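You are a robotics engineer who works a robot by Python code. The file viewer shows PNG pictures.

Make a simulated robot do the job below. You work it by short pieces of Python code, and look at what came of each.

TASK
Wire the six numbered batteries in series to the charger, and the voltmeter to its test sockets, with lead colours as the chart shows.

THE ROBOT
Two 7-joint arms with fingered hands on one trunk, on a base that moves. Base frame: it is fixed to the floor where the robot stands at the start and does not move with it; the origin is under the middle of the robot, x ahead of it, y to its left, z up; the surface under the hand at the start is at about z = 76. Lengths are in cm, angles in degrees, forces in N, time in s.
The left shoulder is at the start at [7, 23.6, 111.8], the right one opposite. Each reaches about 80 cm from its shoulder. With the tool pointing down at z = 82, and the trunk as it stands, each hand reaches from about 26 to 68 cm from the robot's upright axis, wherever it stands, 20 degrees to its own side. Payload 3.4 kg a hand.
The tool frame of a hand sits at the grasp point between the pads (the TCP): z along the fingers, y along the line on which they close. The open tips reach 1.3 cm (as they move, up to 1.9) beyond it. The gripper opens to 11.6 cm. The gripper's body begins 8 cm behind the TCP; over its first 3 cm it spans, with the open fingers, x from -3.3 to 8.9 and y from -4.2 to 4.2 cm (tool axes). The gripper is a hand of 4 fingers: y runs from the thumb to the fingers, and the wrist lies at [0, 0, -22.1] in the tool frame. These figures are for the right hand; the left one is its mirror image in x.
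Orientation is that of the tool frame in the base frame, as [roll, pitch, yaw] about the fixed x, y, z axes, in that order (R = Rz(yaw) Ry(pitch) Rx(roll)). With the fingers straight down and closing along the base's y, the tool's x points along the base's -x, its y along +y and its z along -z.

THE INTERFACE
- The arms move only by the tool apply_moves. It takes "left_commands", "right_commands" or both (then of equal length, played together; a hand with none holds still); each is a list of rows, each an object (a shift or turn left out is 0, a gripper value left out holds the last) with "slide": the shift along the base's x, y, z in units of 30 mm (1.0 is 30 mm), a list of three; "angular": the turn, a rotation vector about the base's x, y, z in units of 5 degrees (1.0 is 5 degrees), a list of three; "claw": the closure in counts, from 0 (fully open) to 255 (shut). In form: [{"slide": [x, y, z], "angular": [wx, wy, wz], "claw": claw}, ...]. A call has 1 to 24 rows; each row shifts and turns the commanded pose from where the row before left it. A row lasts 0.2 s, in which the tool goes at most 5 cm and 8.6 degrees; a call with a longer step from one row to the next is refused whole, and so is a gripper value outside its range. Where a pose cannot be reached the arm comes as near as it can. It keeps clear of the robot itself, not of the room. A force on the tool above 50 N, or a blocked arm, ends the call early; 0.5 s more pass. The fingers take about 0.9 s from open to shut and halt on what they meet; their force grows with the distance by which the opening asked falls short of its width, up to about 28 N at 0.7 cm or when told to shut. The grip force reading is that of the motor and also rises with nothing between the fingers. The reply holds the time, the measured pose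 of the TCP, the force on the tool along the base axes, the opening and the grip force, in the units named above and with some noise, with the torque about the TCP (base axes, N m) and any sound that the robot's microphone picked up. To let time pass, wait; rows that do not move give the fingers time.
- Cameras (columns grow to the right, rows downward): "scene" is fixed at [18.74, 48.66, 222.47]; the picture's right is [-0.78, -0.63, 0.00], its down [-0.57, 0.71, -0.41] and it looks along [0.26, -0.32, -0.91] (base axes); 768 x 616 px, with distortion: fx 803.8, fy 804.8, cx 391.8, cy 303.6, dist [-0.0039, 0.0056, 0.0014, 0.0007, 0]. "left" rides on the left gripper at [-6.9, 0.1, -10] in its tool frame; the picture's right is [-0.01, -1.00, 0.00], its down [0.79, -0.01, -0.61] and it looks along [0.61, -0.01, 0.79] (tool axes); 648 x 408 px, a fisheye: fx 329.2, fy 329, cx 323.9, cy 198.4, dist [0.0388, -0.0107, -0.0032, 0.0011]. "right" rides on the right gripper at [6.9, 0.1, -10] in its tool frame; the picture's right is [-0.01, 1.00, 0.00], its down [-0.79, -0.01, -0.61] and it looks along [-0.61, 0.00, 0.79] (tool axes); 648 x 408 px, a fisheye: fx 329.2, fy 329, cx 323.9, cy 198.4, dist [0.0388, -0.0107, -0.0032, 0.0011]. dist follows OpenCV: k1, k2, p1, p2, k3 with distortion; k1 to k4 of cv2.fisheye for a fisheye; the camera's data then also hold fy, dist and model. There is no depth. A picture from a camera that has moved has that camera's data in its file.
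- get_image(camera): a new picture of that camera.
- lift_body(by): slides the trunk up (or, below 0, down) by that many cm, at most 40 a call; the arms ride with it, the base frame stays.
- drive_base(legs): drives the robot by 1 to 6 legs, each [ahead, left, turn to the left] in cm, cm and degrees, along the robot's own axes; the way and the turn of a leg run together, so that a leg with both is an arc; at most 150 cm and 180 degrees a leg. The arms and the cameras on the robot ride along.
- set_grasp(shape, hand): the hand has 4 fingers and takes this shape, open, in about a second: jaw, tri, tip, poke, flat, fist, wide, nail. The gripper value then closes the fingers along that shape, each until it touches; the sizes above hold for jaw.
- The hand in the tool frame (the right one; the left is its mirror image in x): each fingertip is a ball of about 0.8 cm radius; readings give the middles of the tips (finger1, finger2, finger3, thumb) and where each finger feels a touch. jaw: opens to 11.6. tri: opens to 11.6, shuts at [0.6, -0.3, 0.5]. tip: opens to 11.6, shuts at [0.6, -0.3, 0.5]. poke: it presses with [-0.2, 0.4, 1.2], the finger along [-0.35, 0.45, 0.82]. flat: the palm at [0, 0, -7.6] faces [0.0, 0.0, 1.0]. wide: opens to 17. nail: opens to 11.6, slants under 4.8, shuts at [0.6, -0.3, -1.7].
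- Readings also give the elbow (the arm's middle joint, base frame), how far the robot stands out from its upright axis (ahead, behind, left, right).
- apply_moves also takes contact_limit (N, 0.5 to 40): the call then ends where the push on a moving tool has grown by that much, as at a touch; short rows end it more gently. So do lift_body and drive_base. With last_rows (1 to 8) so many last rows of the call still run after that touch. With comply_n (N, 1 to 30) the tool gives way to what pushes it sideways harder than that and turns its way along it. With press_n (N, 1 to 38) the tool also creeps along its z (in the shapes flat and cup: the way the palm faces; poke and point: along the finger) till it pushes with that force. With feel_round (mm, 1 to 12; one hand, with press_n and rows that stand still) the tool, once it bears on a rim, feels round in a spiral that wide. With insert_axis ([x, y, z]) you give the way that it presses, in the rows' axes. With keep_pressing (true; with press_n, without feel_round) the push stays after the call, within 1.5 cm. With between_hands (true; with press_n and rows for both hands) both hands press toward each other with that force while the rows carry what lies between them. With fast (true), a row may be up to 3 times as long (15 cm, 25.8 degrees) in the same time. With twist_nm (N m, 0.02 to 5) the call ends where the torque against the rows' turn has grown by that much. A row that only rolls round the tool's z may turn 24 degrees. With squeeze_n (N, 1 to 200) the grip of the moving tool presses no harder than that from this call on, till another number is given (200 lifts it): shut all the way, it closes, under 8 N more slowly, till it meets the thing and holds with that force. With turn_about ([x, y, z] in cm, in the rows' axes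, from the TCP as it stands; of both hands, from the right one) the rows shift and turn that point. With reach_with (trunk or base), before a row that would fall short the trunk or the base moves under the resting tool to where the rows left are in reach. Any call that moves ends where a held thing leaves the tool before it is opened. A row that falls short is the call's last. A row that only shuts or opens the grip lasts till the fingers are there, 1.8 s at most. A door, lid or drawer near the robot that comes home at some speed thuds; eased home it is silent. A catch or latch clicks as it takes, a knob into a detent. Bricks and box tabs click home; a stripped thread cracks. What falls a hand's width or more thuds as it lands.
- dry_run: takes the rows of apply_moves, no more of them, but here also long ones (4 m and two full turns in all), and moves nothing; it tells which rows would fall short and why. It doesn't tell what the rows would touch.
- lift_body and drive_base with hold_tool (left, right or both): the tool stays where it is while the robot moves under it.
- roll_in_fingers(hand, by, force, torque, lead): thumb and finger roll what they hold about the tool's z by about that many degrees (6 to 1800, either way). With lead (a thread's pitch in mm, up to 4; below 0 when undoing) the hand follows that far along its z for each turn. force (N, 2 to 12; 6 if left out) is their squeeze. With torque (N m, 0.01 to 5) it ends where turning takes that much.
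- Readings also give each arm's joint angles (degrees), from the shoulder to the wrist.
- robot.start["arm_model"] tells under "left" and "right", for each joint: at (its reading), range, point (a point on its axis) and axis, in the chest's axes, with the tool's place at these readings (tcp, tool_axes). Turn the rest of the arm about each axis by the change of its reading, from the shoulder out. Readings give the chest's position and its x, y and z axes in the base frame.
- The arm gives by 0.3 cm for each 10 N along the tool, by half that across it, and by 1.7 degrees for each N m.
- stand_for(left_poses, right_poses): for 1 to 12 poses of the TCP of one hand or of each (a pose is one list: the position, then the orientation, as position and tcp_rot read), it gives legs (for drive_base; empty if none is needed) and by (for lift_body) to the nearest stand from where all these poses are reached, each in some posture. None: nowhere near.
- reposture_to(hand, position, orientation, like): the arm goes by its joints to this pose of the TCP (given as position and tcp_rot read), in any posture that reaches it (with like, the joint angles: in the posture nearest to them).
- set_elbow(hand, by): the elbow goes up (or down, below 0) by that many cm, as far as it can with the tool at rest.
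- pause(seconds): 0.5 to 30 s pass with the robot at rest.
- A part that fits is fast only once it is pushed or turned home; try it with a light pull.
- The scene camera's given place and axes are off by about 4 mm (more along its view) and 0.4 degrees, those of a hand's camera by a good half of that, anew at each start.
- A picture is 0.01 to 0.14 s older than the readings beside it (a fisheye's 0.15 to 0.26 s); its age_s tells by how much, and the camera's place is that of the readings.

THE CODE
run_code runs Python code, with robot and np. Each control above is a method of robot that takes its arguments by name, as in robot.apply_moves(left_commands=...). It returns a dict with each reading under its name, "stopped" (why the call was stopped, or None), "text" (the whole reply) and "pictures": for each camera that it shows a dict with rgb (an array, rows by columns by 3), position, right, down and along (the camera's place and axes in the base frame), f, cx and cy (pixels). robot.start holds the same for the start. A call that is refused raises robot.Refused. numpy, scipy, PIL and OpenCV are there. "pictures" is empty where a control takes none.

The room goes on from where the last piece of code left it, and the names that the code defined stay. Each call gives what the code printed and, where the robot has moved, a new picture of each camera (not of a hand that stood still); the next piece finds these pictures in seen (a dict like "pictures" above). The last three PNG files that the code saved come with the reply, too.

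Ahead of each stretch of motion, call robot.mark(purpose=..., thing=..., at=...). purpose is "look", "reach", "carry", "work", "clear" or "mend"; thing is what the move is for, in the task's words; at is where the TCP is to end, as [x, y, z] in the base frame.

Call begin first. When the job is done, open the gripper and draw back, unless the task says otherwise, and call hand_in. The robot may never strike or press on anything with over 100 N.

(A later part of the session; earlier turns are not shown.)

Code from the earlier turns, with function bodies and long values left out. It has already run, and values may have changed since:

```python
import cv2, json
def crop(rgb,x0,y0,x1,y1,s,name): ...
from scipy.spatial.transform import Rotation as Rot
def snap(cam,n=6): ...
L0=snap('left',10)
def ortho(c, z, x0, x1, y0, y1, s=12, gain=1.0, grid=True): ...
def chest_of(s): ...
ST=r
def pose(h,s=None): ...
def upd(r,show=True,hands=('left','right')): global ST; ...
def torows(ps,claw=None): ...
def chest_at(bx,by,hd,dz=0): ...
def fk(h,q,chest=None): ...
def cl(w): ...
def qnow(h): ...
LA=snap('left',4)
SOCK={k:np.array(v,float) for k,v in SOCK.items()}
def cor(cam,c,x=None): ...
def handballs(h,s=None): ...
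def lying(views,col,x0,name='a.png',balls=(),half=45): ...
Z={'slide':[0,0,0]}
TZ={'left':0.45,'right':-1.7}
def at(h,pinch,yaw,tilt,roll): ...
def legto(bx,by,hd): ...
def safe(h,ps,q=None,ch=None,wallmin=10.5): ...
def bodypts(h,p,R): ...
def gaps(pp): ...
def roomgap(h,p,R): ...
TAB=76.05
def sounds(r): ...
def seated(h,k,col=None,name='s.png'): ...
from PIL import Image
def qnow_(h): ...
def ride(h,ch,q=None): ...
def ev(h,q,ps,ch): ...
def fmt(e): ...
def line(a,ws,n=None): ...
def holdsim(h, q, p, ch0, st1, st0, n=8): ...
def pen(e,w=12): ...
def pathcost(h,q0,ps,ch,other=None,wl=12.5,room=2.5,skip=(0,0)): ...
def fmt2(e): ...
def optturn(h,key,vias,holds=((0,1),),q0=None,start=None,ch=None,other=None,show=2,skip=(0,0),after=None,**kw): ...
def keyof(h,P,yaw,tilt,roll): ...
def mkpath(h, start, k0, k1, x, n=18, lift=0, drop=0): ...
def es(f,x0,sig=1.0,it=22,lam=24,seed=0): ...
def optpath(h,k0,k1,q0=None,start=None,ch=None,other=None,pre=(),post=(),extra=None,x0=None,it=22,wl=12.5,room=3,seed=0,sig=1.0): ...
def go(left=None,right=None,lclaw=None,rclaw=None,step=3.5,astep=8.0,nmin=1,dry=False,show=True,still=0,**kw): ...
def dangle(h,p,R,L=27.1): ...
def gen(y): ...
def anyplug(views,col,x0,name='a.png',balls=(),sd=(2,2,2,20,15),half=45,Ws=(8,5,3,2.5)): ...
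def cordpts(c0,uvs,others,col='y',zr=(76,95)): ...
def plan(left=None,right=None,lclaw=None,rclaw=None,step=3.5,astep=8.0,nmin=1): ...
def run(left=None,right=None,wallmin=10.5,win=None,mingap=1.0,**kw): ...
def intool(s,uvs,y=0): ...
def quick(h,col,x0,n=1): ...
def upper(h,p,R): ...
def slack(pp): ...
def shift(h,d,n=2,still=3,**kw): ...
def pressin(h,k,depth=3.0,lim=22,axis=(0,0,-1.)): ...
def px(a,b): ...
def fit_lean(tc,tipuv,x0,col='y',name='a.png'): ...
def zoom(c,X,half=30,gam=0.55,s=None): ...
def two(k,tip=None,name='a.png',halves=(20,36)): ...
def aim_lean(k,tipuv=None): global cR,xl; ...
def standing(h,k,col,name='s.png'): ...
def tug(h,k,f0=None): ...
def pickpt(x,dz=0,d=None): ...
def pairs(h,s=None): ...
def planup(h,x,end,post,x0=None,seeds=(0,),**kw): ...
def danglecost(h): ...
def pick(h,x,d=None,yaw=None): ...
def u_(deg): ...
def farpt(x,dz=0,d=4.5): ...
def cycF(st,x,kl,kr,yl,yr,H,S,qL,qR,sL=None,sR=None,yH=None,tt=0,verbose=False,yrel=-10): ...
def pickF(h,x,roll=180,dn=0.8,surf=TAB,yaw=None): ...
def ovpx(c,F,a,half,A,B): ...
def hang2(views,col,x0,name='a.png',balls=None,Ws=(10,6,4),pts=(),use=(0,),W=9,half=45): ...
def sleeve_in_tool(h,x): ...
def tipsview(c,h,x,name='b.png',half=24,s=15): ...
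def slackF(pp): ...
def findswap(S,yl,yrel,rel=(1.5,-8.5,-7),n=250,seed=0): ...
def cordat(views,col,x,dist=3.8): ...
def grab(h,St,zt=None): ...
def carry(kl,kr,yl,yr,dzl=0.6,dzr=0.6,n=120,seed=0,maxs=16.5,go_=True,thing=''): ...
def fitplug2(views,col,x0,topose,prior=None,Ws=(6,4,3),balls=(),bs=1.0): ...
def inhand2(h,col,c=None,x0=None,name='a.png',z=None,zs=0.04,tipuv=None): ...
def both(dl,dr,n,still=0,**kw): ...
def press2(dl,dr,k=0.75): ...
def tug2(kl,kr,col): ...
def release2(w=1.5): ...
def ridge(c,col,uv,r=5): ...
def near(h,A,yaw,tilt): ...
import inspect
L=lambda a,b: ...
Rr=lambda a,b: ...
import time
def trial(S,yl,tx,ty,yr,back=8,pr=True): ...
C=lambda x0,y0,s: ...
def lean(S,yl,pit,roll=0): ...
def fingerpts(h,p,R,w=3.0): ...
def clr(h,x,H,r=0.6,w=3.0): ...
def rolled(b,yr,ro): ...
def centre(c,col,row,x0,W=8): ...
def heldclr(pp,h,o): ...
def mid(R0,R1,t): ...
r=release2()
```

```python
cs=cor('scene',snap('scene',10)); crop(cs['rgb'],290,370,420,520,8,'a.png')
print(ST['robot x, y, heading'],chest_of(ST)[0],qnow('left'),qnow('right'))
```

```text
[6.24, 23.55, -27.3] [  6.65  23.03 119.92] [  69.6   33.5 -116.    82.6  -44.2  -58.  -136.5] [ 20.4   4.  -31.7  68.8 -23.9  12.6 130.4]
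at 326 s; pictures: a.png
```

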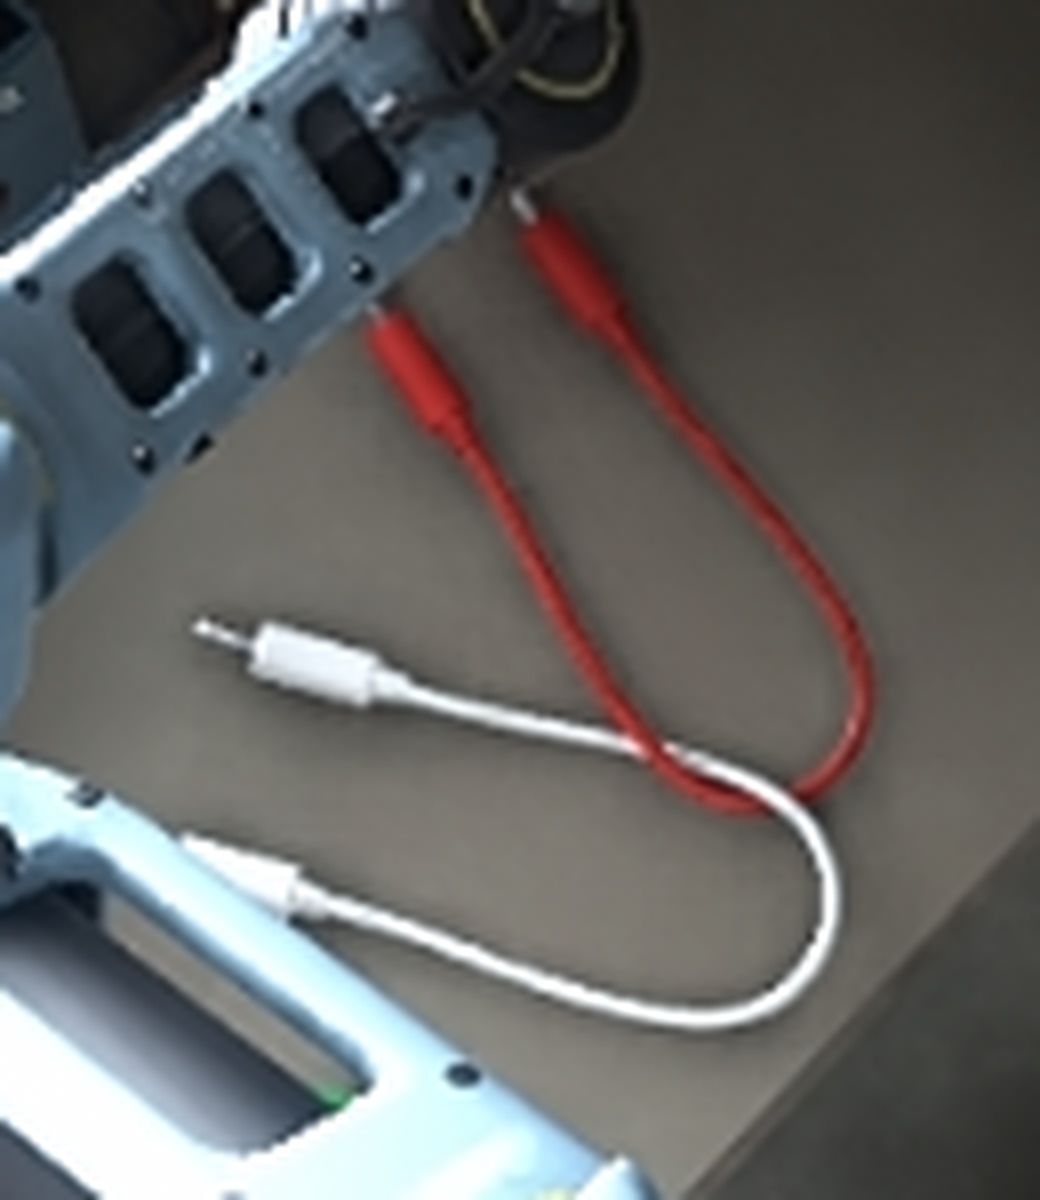

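```python
xr=lying([cs],'r',[54.1,21.4,-15],name='a.png')
import itertools
t0=time.time(); res=[]
qL0,qR0=qnow('left'),qnow('right')
for bx,by,hd,dz in itertools.product((6,13,19),(24,32,40),(-27,-15,-3),(8,)):
    c_,E,_=cycF((bx,by,hd,dz),xr,'O+','1+',-38,10,[45,29,89],[58,27,104],qL0,qR0,yrel=-15,tt=12); res.append((round(c_),bx,by,hd,dz))
res.sort(); print(res,time.time()-t0)
cycF(res[0][1:],xr,'O+','1+',-38,10,[45,29,89],[58,27,104],qL0,qR0,yrel=-15,tt=12,verbose=True)[0]
```

```text
plug face [54.13 21.48 76.65] heading -16.8 n [38] rms 0.38
[(147, 6, 40, -15, 8), (204, 13, 40, -27, 8), (239, 6, 40, -3, 8), (581, 6, 32, -27, 8), (589, 13, 40, -15, 8), (603, 6, 24, -15, 8), (816, 6, 40, -27, 8), (835, 6, 32, -3, 8), (1138, 6, 32, -15, 8), (1227, 13, 32, -27, 8), (1369, 13, 32, -15, 8), (1403, 19, 40, -27, 8), (1787, 13, 40, -3, 8), (1988, 13, 24, -27, 8), (2059, 19, 40, -15, 8), (3210, 19, 40, -3, 8), (3270, 6, 24, -3, 8), (3285, 13, 24, -3, 8), (4198, 19, 32, -27, 8), (4241, 19, 24, -15, 8), (4546, 13, 24, -15, 8), (5591, 19, 32, -3, 8), (5625, 13, 32, -3, 8), (5737, 19, 24, -3, 8), (7888, 19, 32, -15, 8), (8468, 6, 24, -27, 8), (13630, 19, 24, -27, 8)] 4.782566785812378
     q [ 35   5 -47  69  28 -92 132] elb [24. 10. 99.] zmin 95 wall 45.0 margin 14 err 0.0 dq 16
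     q [  85   12  -63   91   73 -114  164] elb [ 32.   5. 119.] zmin 99 wall 47.5 margin 1 err 0.0 dq 14
     q [ 75  15 -71  69  62 -91 140] elb [ 31.   4. 114.] zmin 114 wall 45.5 margin 4 err 0.0 dq 6
     q [ 19  30 -50 105 -47 -26 170] elb [13.  1. 97.] zmin 97 wall 34.8 margin 0 err 0.0 dq 17
     q [ 19  18 -33  85 -40  -4 155] elb [15.  6. 96.] zmin 96 wall 44.0 margin 2 err 0.0 dq 23
     q [  56   29 -123  117  -55  -86 -158] elb [ 41.  66. 104.] zmin 104 wall 110.1 margin 11 err 0.0 dq 8
     q [  79   39 -107  124  -28  -66 -164] elb [ 44.  70. 115.] zmin 106 wall 111.0 margin 8 err 0.0 dq 5
     q [  69   38 -110   98  -49  -52 -142] elb [ 43.  70. 111.] zmin 109 wall 107.6 margin 12 err 0.0 dq 11
at 326 s; pictures: a.png
```

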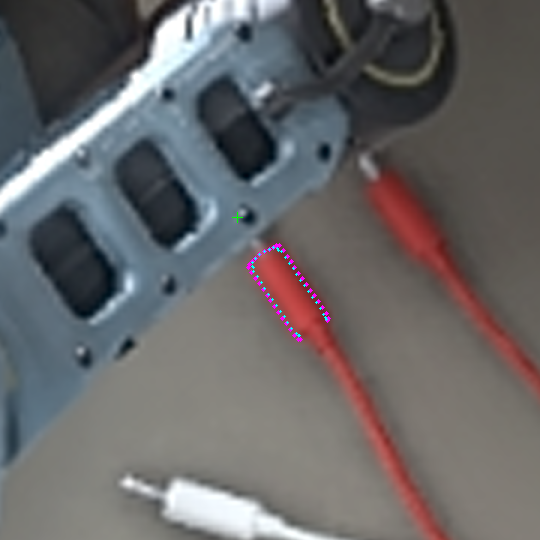

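```python
Image.fromarray(ortho(cs,0,-40,110,-20,130,s=6)).save('a.png')
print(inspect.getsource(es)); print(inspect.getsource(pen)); print(robot.start['arm_model']['right']['range'])
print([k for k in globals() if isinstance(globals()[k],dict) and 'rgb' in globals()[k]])
```

```text
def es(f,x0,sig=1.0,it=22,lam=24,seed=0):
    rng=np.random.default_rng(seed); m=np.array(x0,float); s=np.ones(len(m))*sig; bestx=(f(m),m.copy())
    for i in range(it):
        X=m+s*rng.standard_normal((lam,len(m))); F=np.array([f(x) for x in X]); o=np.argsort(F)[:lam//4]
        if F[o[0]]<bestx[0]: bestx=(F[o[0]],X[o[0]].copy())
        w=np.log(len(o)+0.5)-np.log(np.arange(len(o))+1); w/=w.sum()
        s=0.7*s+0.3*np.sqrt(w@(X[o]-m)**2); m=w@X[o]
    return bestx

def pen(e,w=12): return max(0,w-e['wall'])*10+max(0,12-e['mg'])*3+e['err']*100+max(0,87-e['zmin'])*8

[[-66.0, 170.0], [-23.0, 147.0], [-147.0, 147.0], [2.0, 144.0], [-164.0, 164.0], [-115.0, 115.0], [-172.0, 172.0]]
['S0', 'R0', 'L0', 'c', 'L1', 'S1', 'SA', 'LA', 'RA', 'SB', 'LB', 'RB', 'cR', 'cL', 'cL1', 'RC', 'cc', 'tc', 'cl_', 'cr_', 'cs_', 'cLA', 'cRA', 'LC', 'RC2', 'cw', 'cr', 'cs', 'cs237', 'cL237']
at 326 s; pictures: a.png
```

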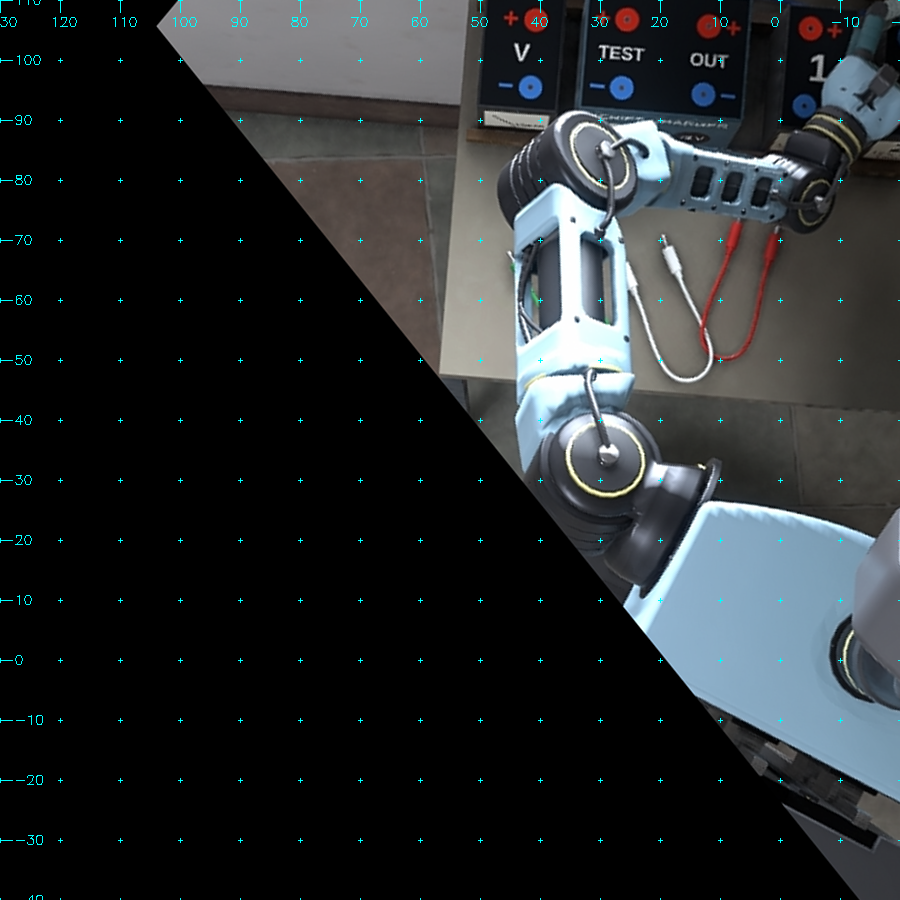

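```python
names=[k for k in globals() if isinstance(globals()[k],dict) and 'rgb' in globals()[k] and globals()[k]['rgb'].shape[0]==408]
ims=[]
for k in names:
    c_=globals()[k]; im=(255*(c_['rgb']/255.)**0.7).astype(np.uint8).copy(); cv2.putText(im,k+' '+str(np.round(c_['position'])),(5,20),0,0.7,(255,255,0),2); ims.append(cv2.resize(im,(486,306)))
while len(ims)%4: ims.append(np.zeros_like(ims[0]))
Image.fromarray(np.vstack([np.hstack(ims[i:i+4]) for i in range(0,len(ims),4)])).save('a.png'); print(names)
```

```text
['R0', 'L0', 'L1', 'LA', 'RA', 'LB', 'RB', 'cR', 'cL', 'cL1', 'RC', 'cc', 'tc', 'cl_', 'cr_', 'cLA', 'cRA', 'LC', 'RC2', 'cw', 'cr', 'cL237']
at 326 s; pictures: a.png
```

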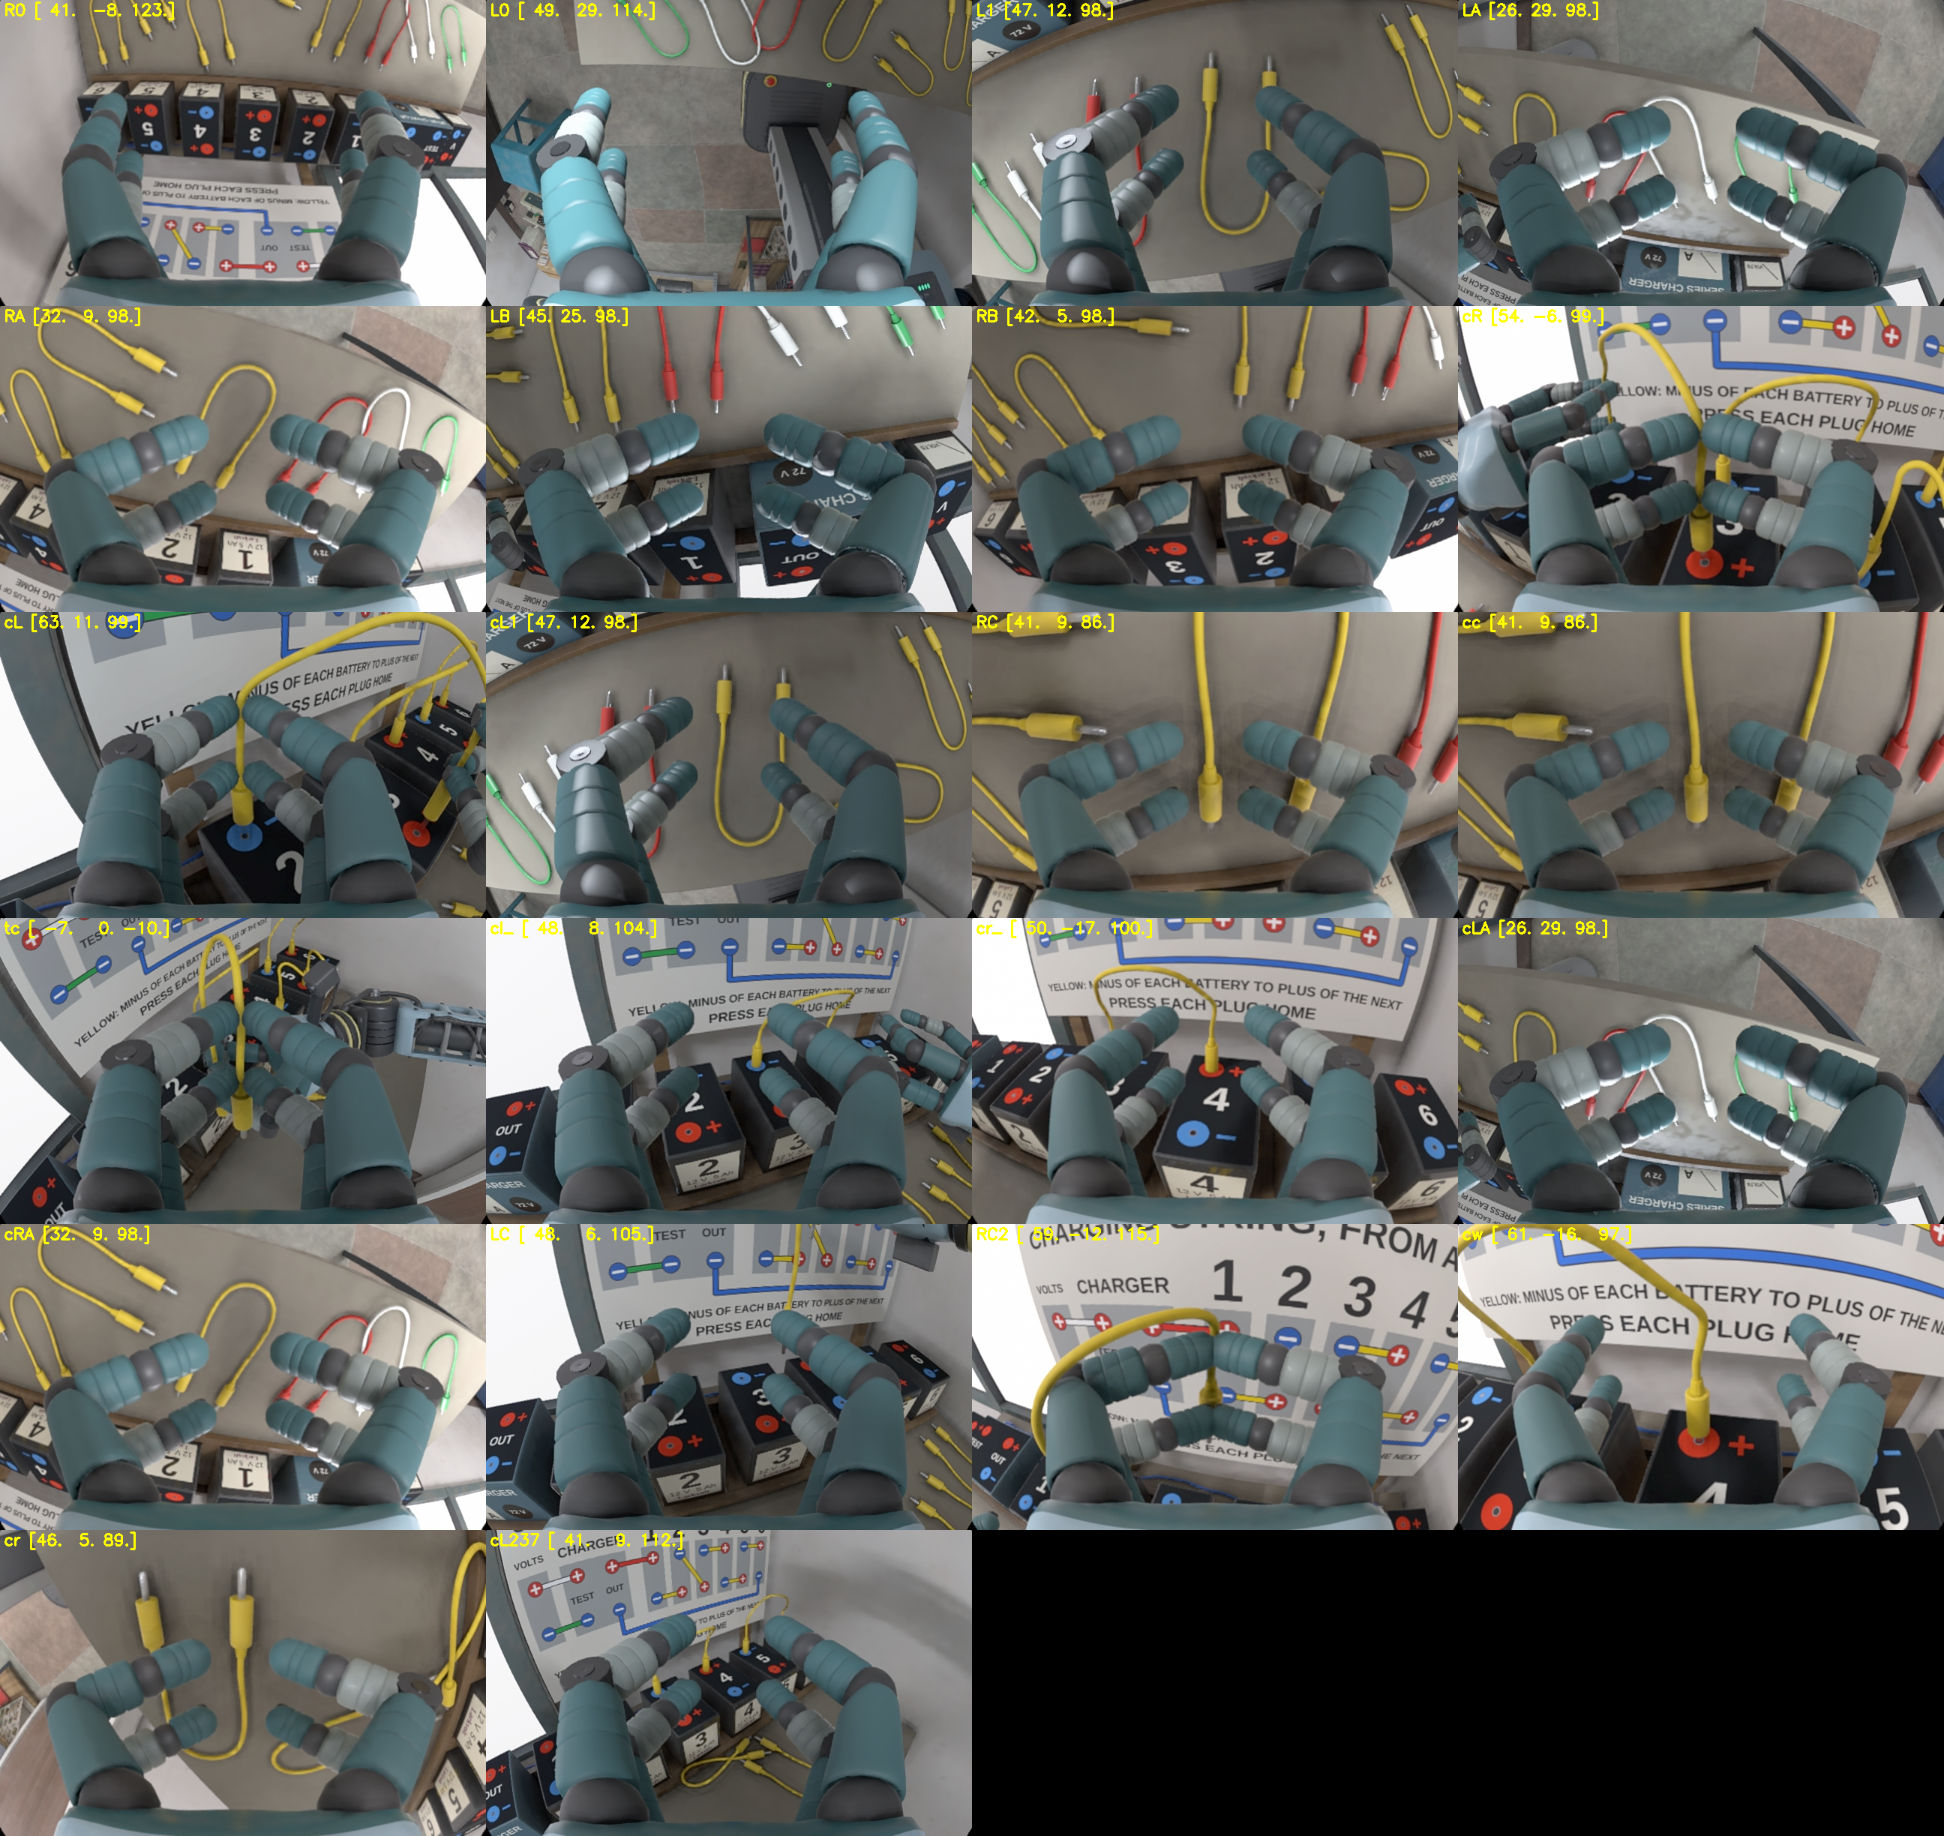

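```python
Image.fromarray(np.hstack([ortho(L0,0,-60,110,-40,170,s=4.5,gain=1.4),ortho(LA,0,-60,110,-40,170,s=4.5,gain=1.4)])).save('a.png')
Image.fromarray(np.hstack([ortho(L0,22,-50,50,-50,50,s=8,gain=1.6),ortho(LA,22,-50,50,-50,50,s=8,gain=1.6)])).save('b.png')
print(robot.start['text'] if 'text' in robot.start else None)
```

```text
time: 0.0
left_position: [42.06, 28.82, 103.79]
left_tcp_rot: [-179.9, -0.1, 179.9]
left_ft_force: [0.5, -0.7, 0.1]
left_wrist_torque: [-0.05, 0.02, 0.02]
left_width: 11.6
left_gripper_force: 0.1
left_shape: jaw
left_fingertips: [[-1.86, 6.55, 0.53], [1.92, 6.61, 0.48], [1.86, -6.69, 0.5], [-1.89, -6.63, 0.46]]
left_joint angles: [88.3, 63.9, -61.8, 110.0, 99.0, -115.2, 137.9]
left_elbow: [21.09, 47.19, 112.67]
right_position: [48.25, -8.04, 113.04]
right_tcp_rot: [-179.9, -0.2, 179.9]
right_ft_force: [0.3, 0.2, -0.1]
right_wrist_torque: [-0.03, -0.01, 0.0]
right_width: 11.6
right_gripper_force: 0.0
right_shape: jaw
right_fingertips: [[1.97, 6.58, 0.48], [-1.88, 6.66, 0.53], [-1.85, -6.61, 0.5], [1.9, -6.59, 0.48]]
right_joint angles: [110.2, 19.7, -75.4, 73.8, 103.6, -115.2, -30.4]
right_elbow: [31.75, -30.12, 121.8]
trunk travel left (down, up): [-62.5, 31.5]
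robot x, y, heading: [0.07, -0.14, -0.1]
stands out: [53.2, 26.3, 54.4, 37.4]
chest position: [0.42, 0.0, 111.8]
chest axes: [[1.0, 0.0, -0.0028], [0.0, 1.0, -0.0009], [0.0028, 0.0009, 1.0]]
at 326 s; pictures: a.png, b.png
```

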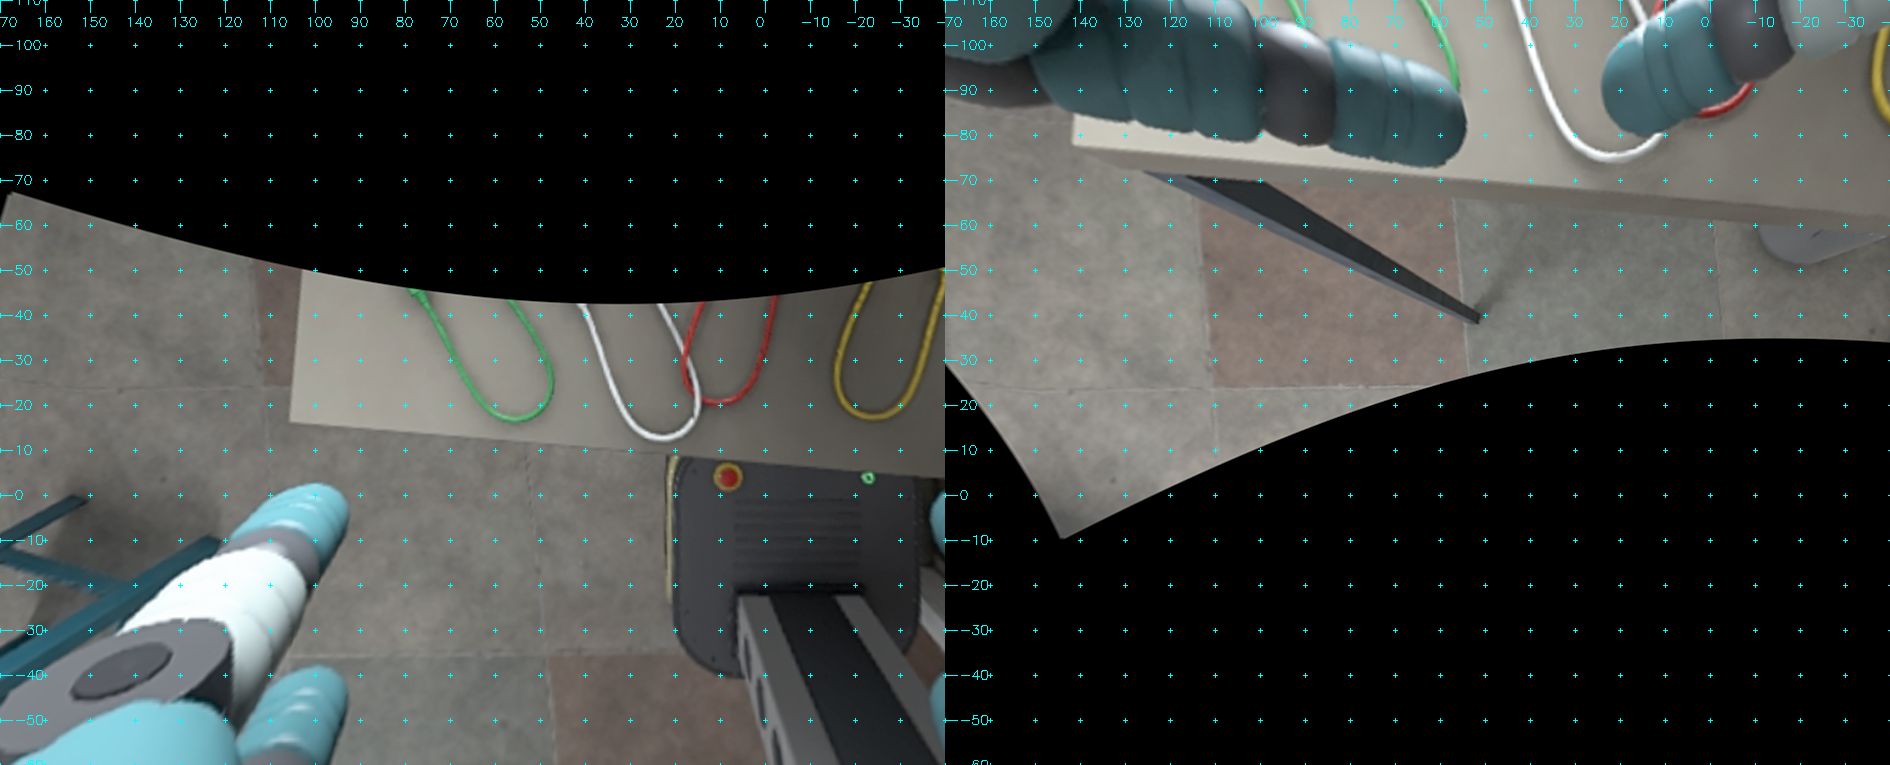

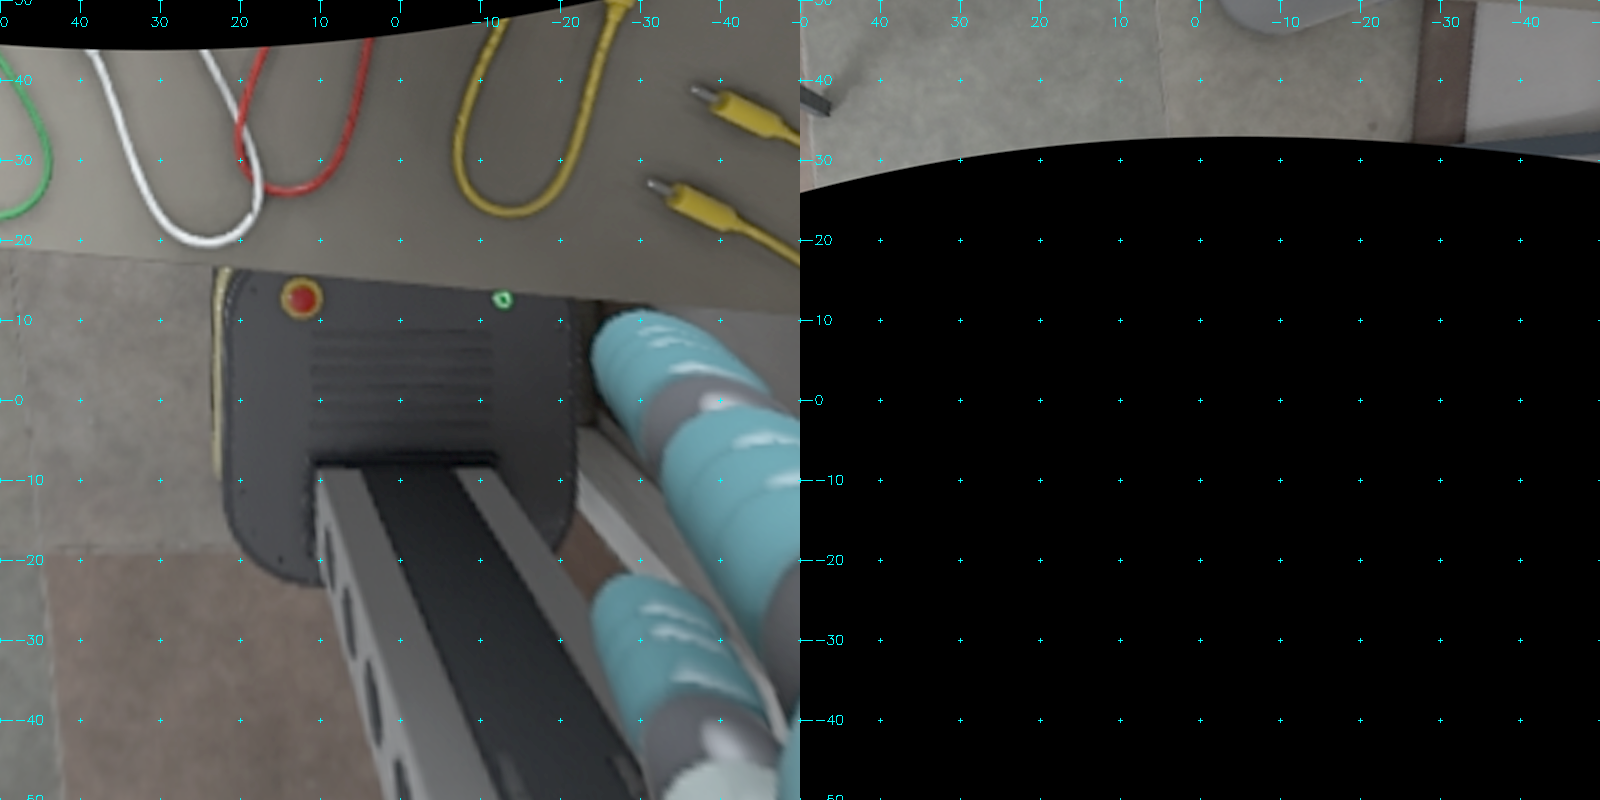

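```python
def baseclr(bx,by,hd,leg=(39.8,51.3)):
    t=np.radians(hd); d=np.array(leg)-[bx,by]; u=np.abs([d[0]*np.cos(t)+d[1]*np.sin(t),-d[0]*np.sin(t)+d[1]*np.cos(t)])-[26.5-10,24.5-10]
    return float(np.linalg.norm(np.maximum(u,0))+min(u.max(),0)-10-2.2)
def cyc2(st,x,kl,kr,yl,yg,yr,yH,H,S,qL,qR,sL=None,sR=None,tt=12,yrel=-10,verbose=False,ylg=None,skip=False):
    # pick, lift, left grab, swap, right regrab at yaw yg, both press, retreat
    ch=chest_at(*st); sR=sR or fk('right',qR,ch)[:2]; sL=sL or fk('left',qL,ch)[:2]; th=x[2]; ylg=yl if ylg is None else ylg
    H=np.array(H,float); S=np.array(S,float); top=H+u_(yH)*4.8+[0,0,21.5]; G=S+[0.5,-5,-8]
    R=[line(sR,[at('right',farpt(x,14),th*0.7,25,180),at('right',farpt(x,4),th,0,180),at('right',farpt(x,0),th,0,180)])]
    R.append(line(R[-1][-1],[at('right',farpt(x,12),th,0,180),at('right',top,yH,tt,180)]))
    R.append(line(R[-1][-1],[at('right',(top+S+[3,-12,0])/2+[3,-5,0],(yH+yrel)/2,tt,180),at('right',S+[1.5,-8.5,-7],yrel,15,180)]))
    R.append(line(R[-1][-1],[at('right',S+[-2,-13,-6],(yrel+yg)/2,50,180),at('right',G-u_(yg)*7,yg,90,180),at('right',G,yg,90,180)]))
    R.append(line(R[-1][-1],[at('right',SOCK[kr]+[0,0,7],yr,90,180),at('right',SOCK[kr]+[0,0,3],yr,90,180),at('right',SOCK[kr]-u_(yr)*9+[0,0,5],yr,90,180)]))
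    L_=[line(sL,[at('left',H-u_(ylg)*5+[0,3,3],ylg,90,180),at('left',H,ylg,90,180)])]
    L_.append(line(L_[-1][-1],[at('left',S,yl,90,180)]))
    L_.append(line(L_[-1][-1],[at('left',SOCK[kl]+[0,0,7],yl,90,180),at('left',SOCK[kl]+[0,0,3],yl,90,180),at('left',SOCK[kl]-u_(yl)*9+[0,0,5],yl,90,180)]))
    E=[];q=qR
    for w in R: e=ev('right',q,w,ch); q=e['q']; E.append(e)
    qRe=q; q=qL
    for w in L_: e=ev('left',q,w,ch); q=e['q']; E.append(e)
    if verbose:
        for e in E: print('    ',fmt(e))
    return sum(pen(e)+max(0,e['dq']-18) for e in E),E,(q,qRe,L_[-1][-1],R[-1][-1])
def unp(z): return ((6+z[0]*4,41+z[1]*5,-17+z[2]*7,8+z[3]*3),dict(yl=-42+z[4]*4,yg=28+z[5]*4,yr=15+z[6]*5,yH=-5+z[7]*5,H=[46+z[8]*1.5,28+z[9]*1.5,89],S=[57+z[10]*2,27+z[11]*3,103+z[12]],yrel=-10+z[13]*5))
def fr(z,verbose=False):
    st,k=unp(z); c_=cyc2(st,xr,'O+','1+',qL=qL0,qR=qR0,verbose=verbose,ylg=-48,**k)[0]
    return c_+max(0,3.5-baseclr(*st[:3]))*20+1.5*(z[4:]**2).sum()+0.7*(z[:4]**2).sum()
t0=time.time(); c_,z=es(fr,np.zeros(14),sig=0.8,it=12,lam=20); print(c_,unp(z),baseclr(*unp(z)[0][:3]),time.time()-t0); fr(z,True)
```

```text
61.965605831419765 ((np.float64(1.9826556058964169), np.float64(37.62767392509949), np.float64(-10.952173559720563), np.float64(6.989985171883138)), {'yl': np.float64(-41.86802242372313), 'yg': np.float64(27.277800206314687), 'yr': np.float64(14.569341560917618), 'yH': np.float64(-3.2579815816292754), 'H': [np.float64(45.6118050485624), np.float64(26.45368040753386), 89], 'S': [np.float64(58.592106157868116), np.float64(28.995014222550328), np.float64(102.22894629731869)], 'yrel': np.float64(-8.362013705612146)}) 6.837464937706296 45.96740698814392
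     q [ 40   1 -43  61  27 -91 132] elb [23. 11. 99.] zmin 94 wall 44.3 margin 14 err 0.0 dq 16
     q [  82   10  -57   82   65 -113  144] elb [ 31.   6. 116.] zmin 99 wall 48.4 margin 1 err 0.0 dq 12
     q [ 72   9 -65  59  53 -88 131] elb [ 30.   6. 112.] zmin 112 wall 47.2 margin 4 err 0.0 dq 7
     q [ 25  29 -48  96 -29  -6 156] elb [14. -0. 97.] zmin 97 wall 33.4 margin 15 err 0.0 dq 14
     q [ 20  20 -30  80 -37   3 154] elb [14.  3. 95.] zmin 95 wall 42.3 margin 16 err 0.0 dq 13
     q [  66   33 -123  113  -58  -65 -147] elb [ 37.  68. 108.] zmin 108 wall 111.3 margin 17 err 0.0 dq 8
     q [  86   43 -114  116  -35  -50 -150] elb [ 38.  72. 116.] zmin 109 wall 112.3 margin 22 err 0.0 dq 4
     q [  70   38 -112   88  -63  -42 -126] elb [ 37.  70. 110.] zmin 108 wall 104.0 margin 26 err 0.0 dq 13
at 326 s; pictures: none, as the robot has not moved
```

```python
def tonow(P,st):
    x,y,t=ST['robot x, y, heading']; Rz=Rot.from_euler('z',t-st[2],degrees=True).as_matrix(); return np.array([x,y,0])+Rz@(P[0]-[st[0],st[1],0]),Rz@P[1]
st=(2,37.6,-11); TZ['right']=-1.55
pL,RL=pose('left'); pR,RR=pose('right')
wL=[(pL-RL[:,2]*5+[0,0,0.6],RL),(pL-RL[:,2]*10+[-1,-0.5,2.2],RL),tonow(at('left',[44,36,91],-45,90,180),st)]
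wR=[(pR-RR[:,2]*5+[0,0,0.3],RR),(pR-RR[:,2]*10+[0,0,1.5],mid(RR,tonow(at('right',farpt(xr,9),xr[2],8,180),st)[1],0.15)),tonow(at('right',farpt(xr,9),xr[2],8,180),st)]
out,pp,n=plan(wL,wR,step=3,astep=8); print(n,gaps(pp).round(1),[round(roomgap('right',*x),1) for x in pp['right']],[round(roomgap('left',*x),1) for x in pp['left']],sep='\n'); safe('left',pp['left']); safe('right',pp['right']); print(wR[-1][0],wL[-1][0],legto(*st))
arch=np.array([[62.6,-4.2,z] for z in np.arange(85,98,1.)]+[[61.8,-14.4,z] for z in np.arange(85,94,1.)]+[[60,-17,95],[57,-19,94],[55,-21,92],[56,-23,92]])
print([round(float((np.linalg.norm(bodypts('right',*x)[0][:,None]-arch[None],axis=2).min(1)-bodypts('right',*x)[1]).min()),1) for x in pp['right']])
```

```text
14
[3.8 5.6 7.5 8.9 9.1 8.3 7.7 7.1 6.5 6.5 6.4 5.8 5.9 6.8 8.2]
[2.0, 2.5, 4.1, 6.6, 8.4, 8.8, 9.2, 9.3, 9.1, 8.6, 8.3, 7.9, 7.6, 7.1, 6.1]
[0.6, 0.9, 1.3, 2.2, 3.6, 4.0, 4.2, 4.7, 5.4, 6.4, 7.7, 9.2, 10.7, 11.0, 11.0]
 left q [  68   52 -131  127  -69  -67 -145] elb [ 47.  51. 111.] elb zmin 111 wall(elb,wrist) 87.8 63.5 wrist zmin 91 margin 16 err 0.0 dq 6
 right q [  41    8  -46   82   28 -101  140] elb [ 18. -11. 101.] elb zmin 94 wall(elb,wrist) 24.5 35.3 wrist zmin 89 margin 14 err 0.0 dq 15
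[49.74 -5.24 84.63] [45.89 10.62 92.9 ] [-8.643485260457291, 11.921777860452089, 16.3]
[0.3, 2.4, 5.1, 7.2, 8.3, 8.8, 9.2, 9.2, 9.2, 9.3, 9.3, 9.2, 8.6, 7.8, 7.2]
at 326 s; pictures: none, as the robot has not moved
```

```python
r=run(wL,wR,lclaw=lambda t:cl(1.5+1.3*np.clip((t-0.25)/0.4,0,1)),rclaw=lambda t:cl(1.5+0.55*np.clip((t-0.3)/0.3,0,1)),step=3,astep=8)
robot.mark(purpose='reach',thing='red lead',at=at('right',farpt(xr,0),xr[2],0,180)[0].round(1).tolist())
r=upd(robot.drive_base(legs=[legto(*st)])); print(r['robot x, y, heading'])
cR=cor('right',snap('right',4)); cs=cor('scene',snap('scene',3)); xr=lying([cR],'r',xr,name='a.png',balls=handballs('right'))
```

```text
left q [  68   52 -131  127  -69  -67 -145] elb [ 47.  51. 111.] elb zmin 111 wall(elb,wrist) 87.8 63.5 wrist zmin 91 margin 16 err 0.0 dq 6
 right q [  41    8  -46   82   28 -101  140] elb [ 18. -11. 101.] elb zmin 94 wall(elb,wrist) 24.5 35.3 wrist zmin 89 margin 14 err 0.0 dq 15
 rows 14 hand gap 3.8
t 329.8 stopped: None
  left p [45.91, 10.72, 92.95] rot [-104.9, 89.7, -166.2] F [0.1, -0.2, 0.2] T [0.02, 0.01, -0.05] w 2.79 gf 0.1
     q [64.6, 53.9, -127.7, 126.6, -70.2, -65.1, -145.5] elb [46.53, 52.06, 110.49] tips [[-1.9, 2.23, 0.36], [1.95, 2.17, 0.49], [2.01, -2.18, 0.44], [-1.9, -2.22, 0.5]]
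  right p [50.06, -5.31, 84.75] rot [179.7, -8.1, -33.1] F [-0.1, -0.4, -0.1] T [0.02, -0.02, 0.0] w 1.98 gf 0.1
     q [39.7, 5.7, -43.5, 81.7, 24.7, -102.0, 138.0] elb [18.06, -10.23, 99.97] tips [[1.83, 1.83, -1.66], [-1.74, 1.74, -1.74], [-1.93, -1.84, -1.63], [1.88, -1.87, -1.72]]
    left joints allow a turn about the tool's z of: [30.0, -320.0]
    right joints allow a turn about the tool's z of: [50.0, -330.0]
    stands out: [59.7, 26.3, 51.6, 31.3]
    chest position: [6.69, 23.19, 119.95]
t 332.0 stopped: None
  left p [43.34, 36.85, 93.07] rot [58.7, 90.0, 14.4] F [-0.3, -0.5, -0.5] T [-0.01, 0.02, -0.01] w 2.79 gf 0.1
     q [64.7, 53.9, -127.7, 126.7, -70.3, -65.1, -145.8] elb [32.08, 77.05, 110.75] tips [[-1.9, 2.23, 0.36], [1.95, 2.17, 0.49], [2.01, -2.18, 0.44], [-1.9, -2.22, 0.5]]
  right p [52.0, 22.94, 84.76] rot [180.0, -7.9, -16.4] F [-0.4, -0.5, 0.3] T [-0.01, 0.02, 0.01] w 1.98 gf 0.1
     q [39.7, 5.6, -43.4, 81.6, 24.8, -102.0, 138.0] elb [23.03, 8.94, 100.12] tips [[1.83, 1.83, -1.66], [-1.74, 1.74, -1.74], [-1.93, -1.84, -1.63], [1.88, -1.87, -1.72]]
    stands out: [59.7, 26.3, 51.6, 31.3]
    chest position: [2.17, 37.41, 119.94]
[1.9, 37.32, -10.5]
plug face [54.08 21.42 76.65] heading -17.0 n [36] rms 0.40
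at 332 s; pictures: scene, right, left, a.png
```

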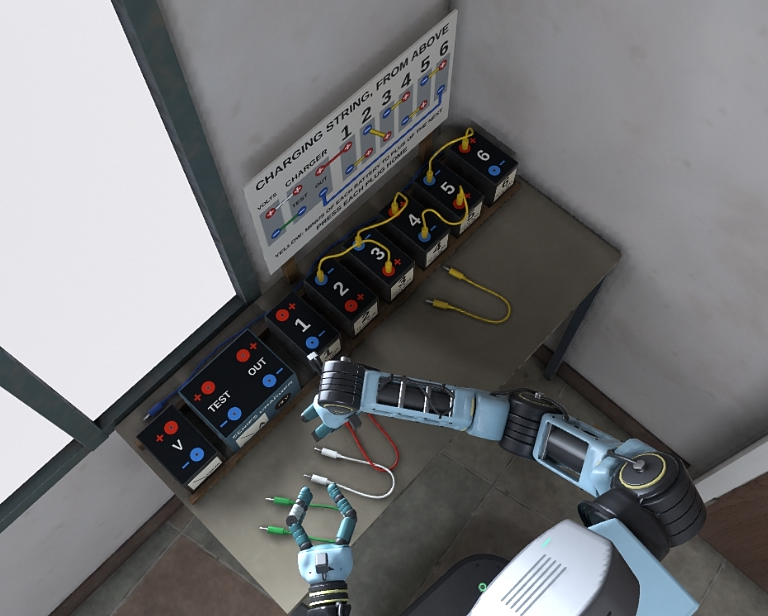

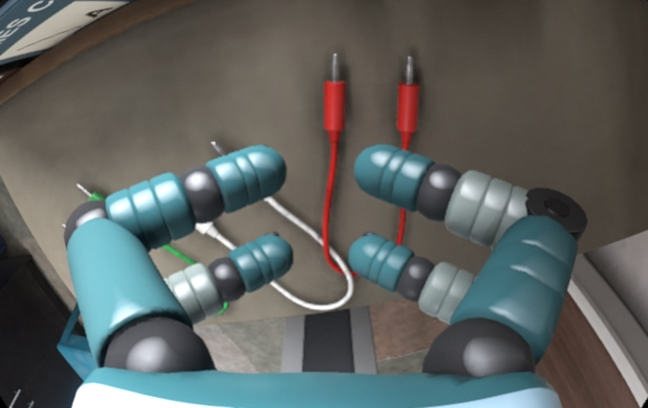

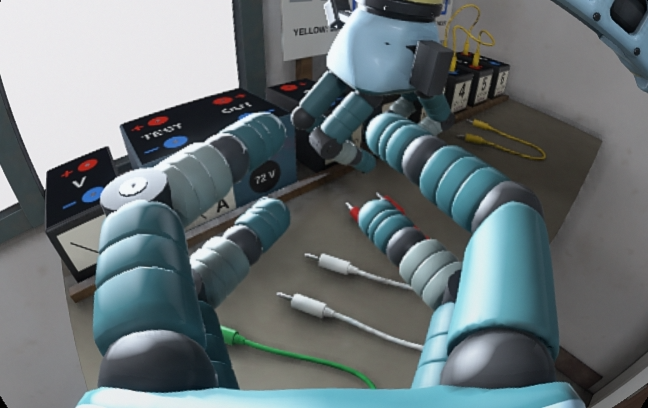

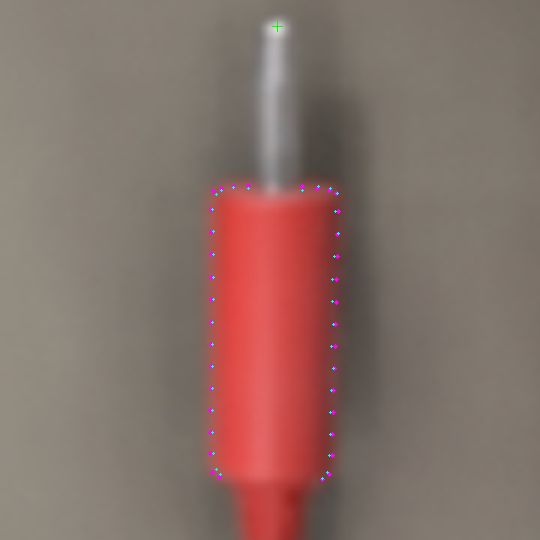

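```python
def pickG(h,x,roll=180,dn=0.8,surf=TAB,yaw=None):
    yaw=x[2] if yaw is None else yaw; d=dn+3.8 if roll==180 else dn
    P_=pickpt(x,0.05,d); P_[2]+=surf-TAB
    r=go(**{h:[at(h,P_+[0,0,3],yaw,0,roll),at(h,P_,yaw,0,roll)]},step=1.7,show=False)
    for i in range(3):
        r=upd(robot.apply_moves(**{h+'_commands':[Z]*3},press_n=4),False); print('on table z',r[h+'_position'],r.get(h+'_mean force'),r.get(h+'_touch'))
        if r[h+'_ft_force'][2]>2.5: break
    r=upd(robot.apply_moves(**{h+'_commands':[{'claw':255}]+[Z]*3},press_n=4,squeeze_n=5),False); print('shut',r[h+'_position'],r.get(h+'_mean force'),pairs(h),r.get(h+'_touch'),r[h+'_fingertips'])
    return r
print(roomgap('right',*at('right',farpt(xr,0),xr[2],0,180)), at('right',farpt(xr,0),xr[2],0,180)[0])
r=pickG('right',xr)
robot.mark(purpose='carry',thing='red lead',at=[50,27,108])
r=shift('right',[0,0,3.2],4,1); print(pairs('right'),r.get('right_touch'),r['right_fingertips'],sounds(r))
```

```text
-0.10000000000000286 [51.59 22.18 75.35]
on table z [51.51, 22.25, 75.25] [0.18, -0.17, 1.38] [[1.8, 1.6, -0.8], [-1.91, 1.56, -0.94], [-1.97, -1.65, -0.87], [1.61, -1.51, -0.89]]
shut [51.55, 22.22, 75.24] [0.19, 0.07, 4.2] (1.34, 2.48) [[1.91, 0.62, -1.55], [-1.78, 0.3, -1.15], [-1.81, -0.31, -1.11], [1.81, -0.62, -1.62]] [[1.93, 1.32, -1.79], [-1.89, 0.67, -1.68], [-1.91, -0.67, -1.68], [1.86, -1.16, -1.81]]
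(1.34, 2.34) [[1.84, 0.6, -1.59], None, None, [1.78, -0.64, -1.57]] [[1.95, 1.18, -1.85], [-1.89, 0.67, -1.68], [-1.91, -0.67, -1.68], [1.86, -1.16, -1.81]] []
at 337 s; pictures: scene, right, left
```

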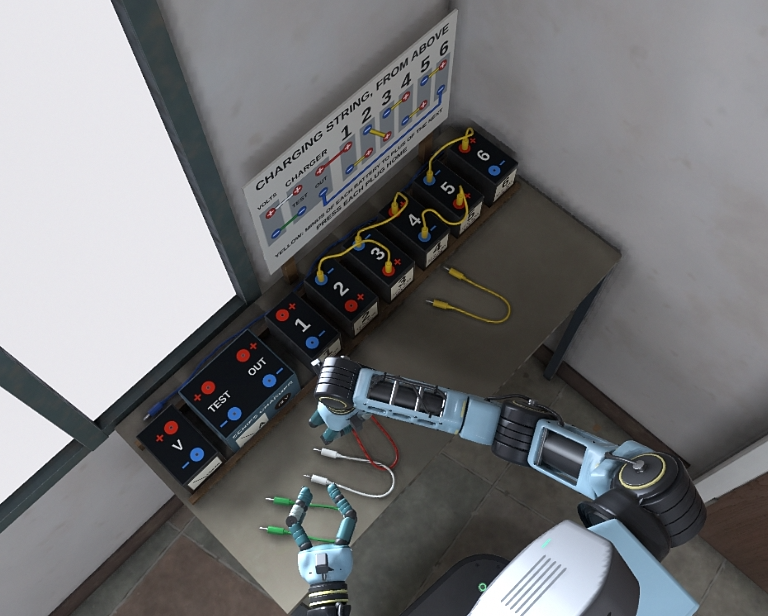

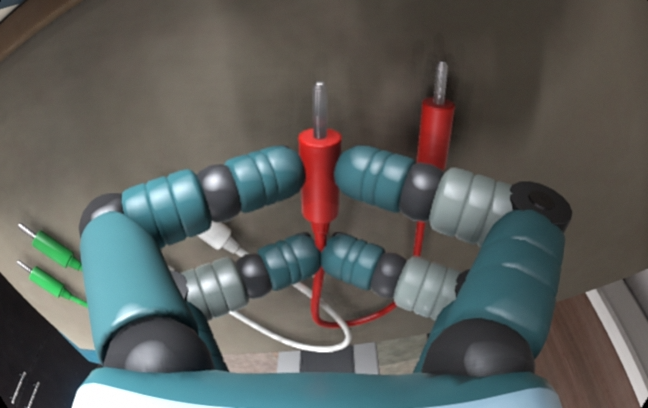

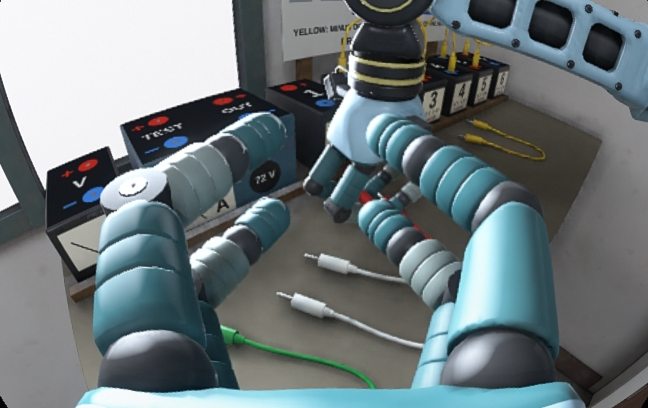

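```python
wr=[at('right',[47.5,23.5,88],-15,4,180),at('right',[45,26,96],-10,10,180),at('right',[45.5,28.5,103],-6,15,180),at('right',[49,28.5,110.5],-4,18,180)]
out,pp,n=plan(None,wr,step=2.0,astep=3); print(n,gaps(pp).round(1)); safe('right',pp['right'])
print(robot.dry_run(right_commands=torows(pp['right']))['text'][:200])
```

```text
17 [10.   9.8  8.8  7.6  6.7  5.8  5.   3.9  3.4  3.6  4.7  6.   7.6  8.7 10.5 12.2 14.1 15.9]
 right q [  77    8  -55   92   57 -115  150] elb [ 31.   6. 115.] elb zmin 100 wall(elb,wrist) 47.8 66.6 wrist zmin 100 margin 0 err 0.0 dq 8
every row is in reach
right fingertips at the last pose, as now bent (base frame): [[52.4, 27.0, 112.1], [48.9, 27.8, 110.8], [49.0, 29.2, 110.8], [52.6, 29.4, 112.1]]
at 337 s; pictures: scene
```

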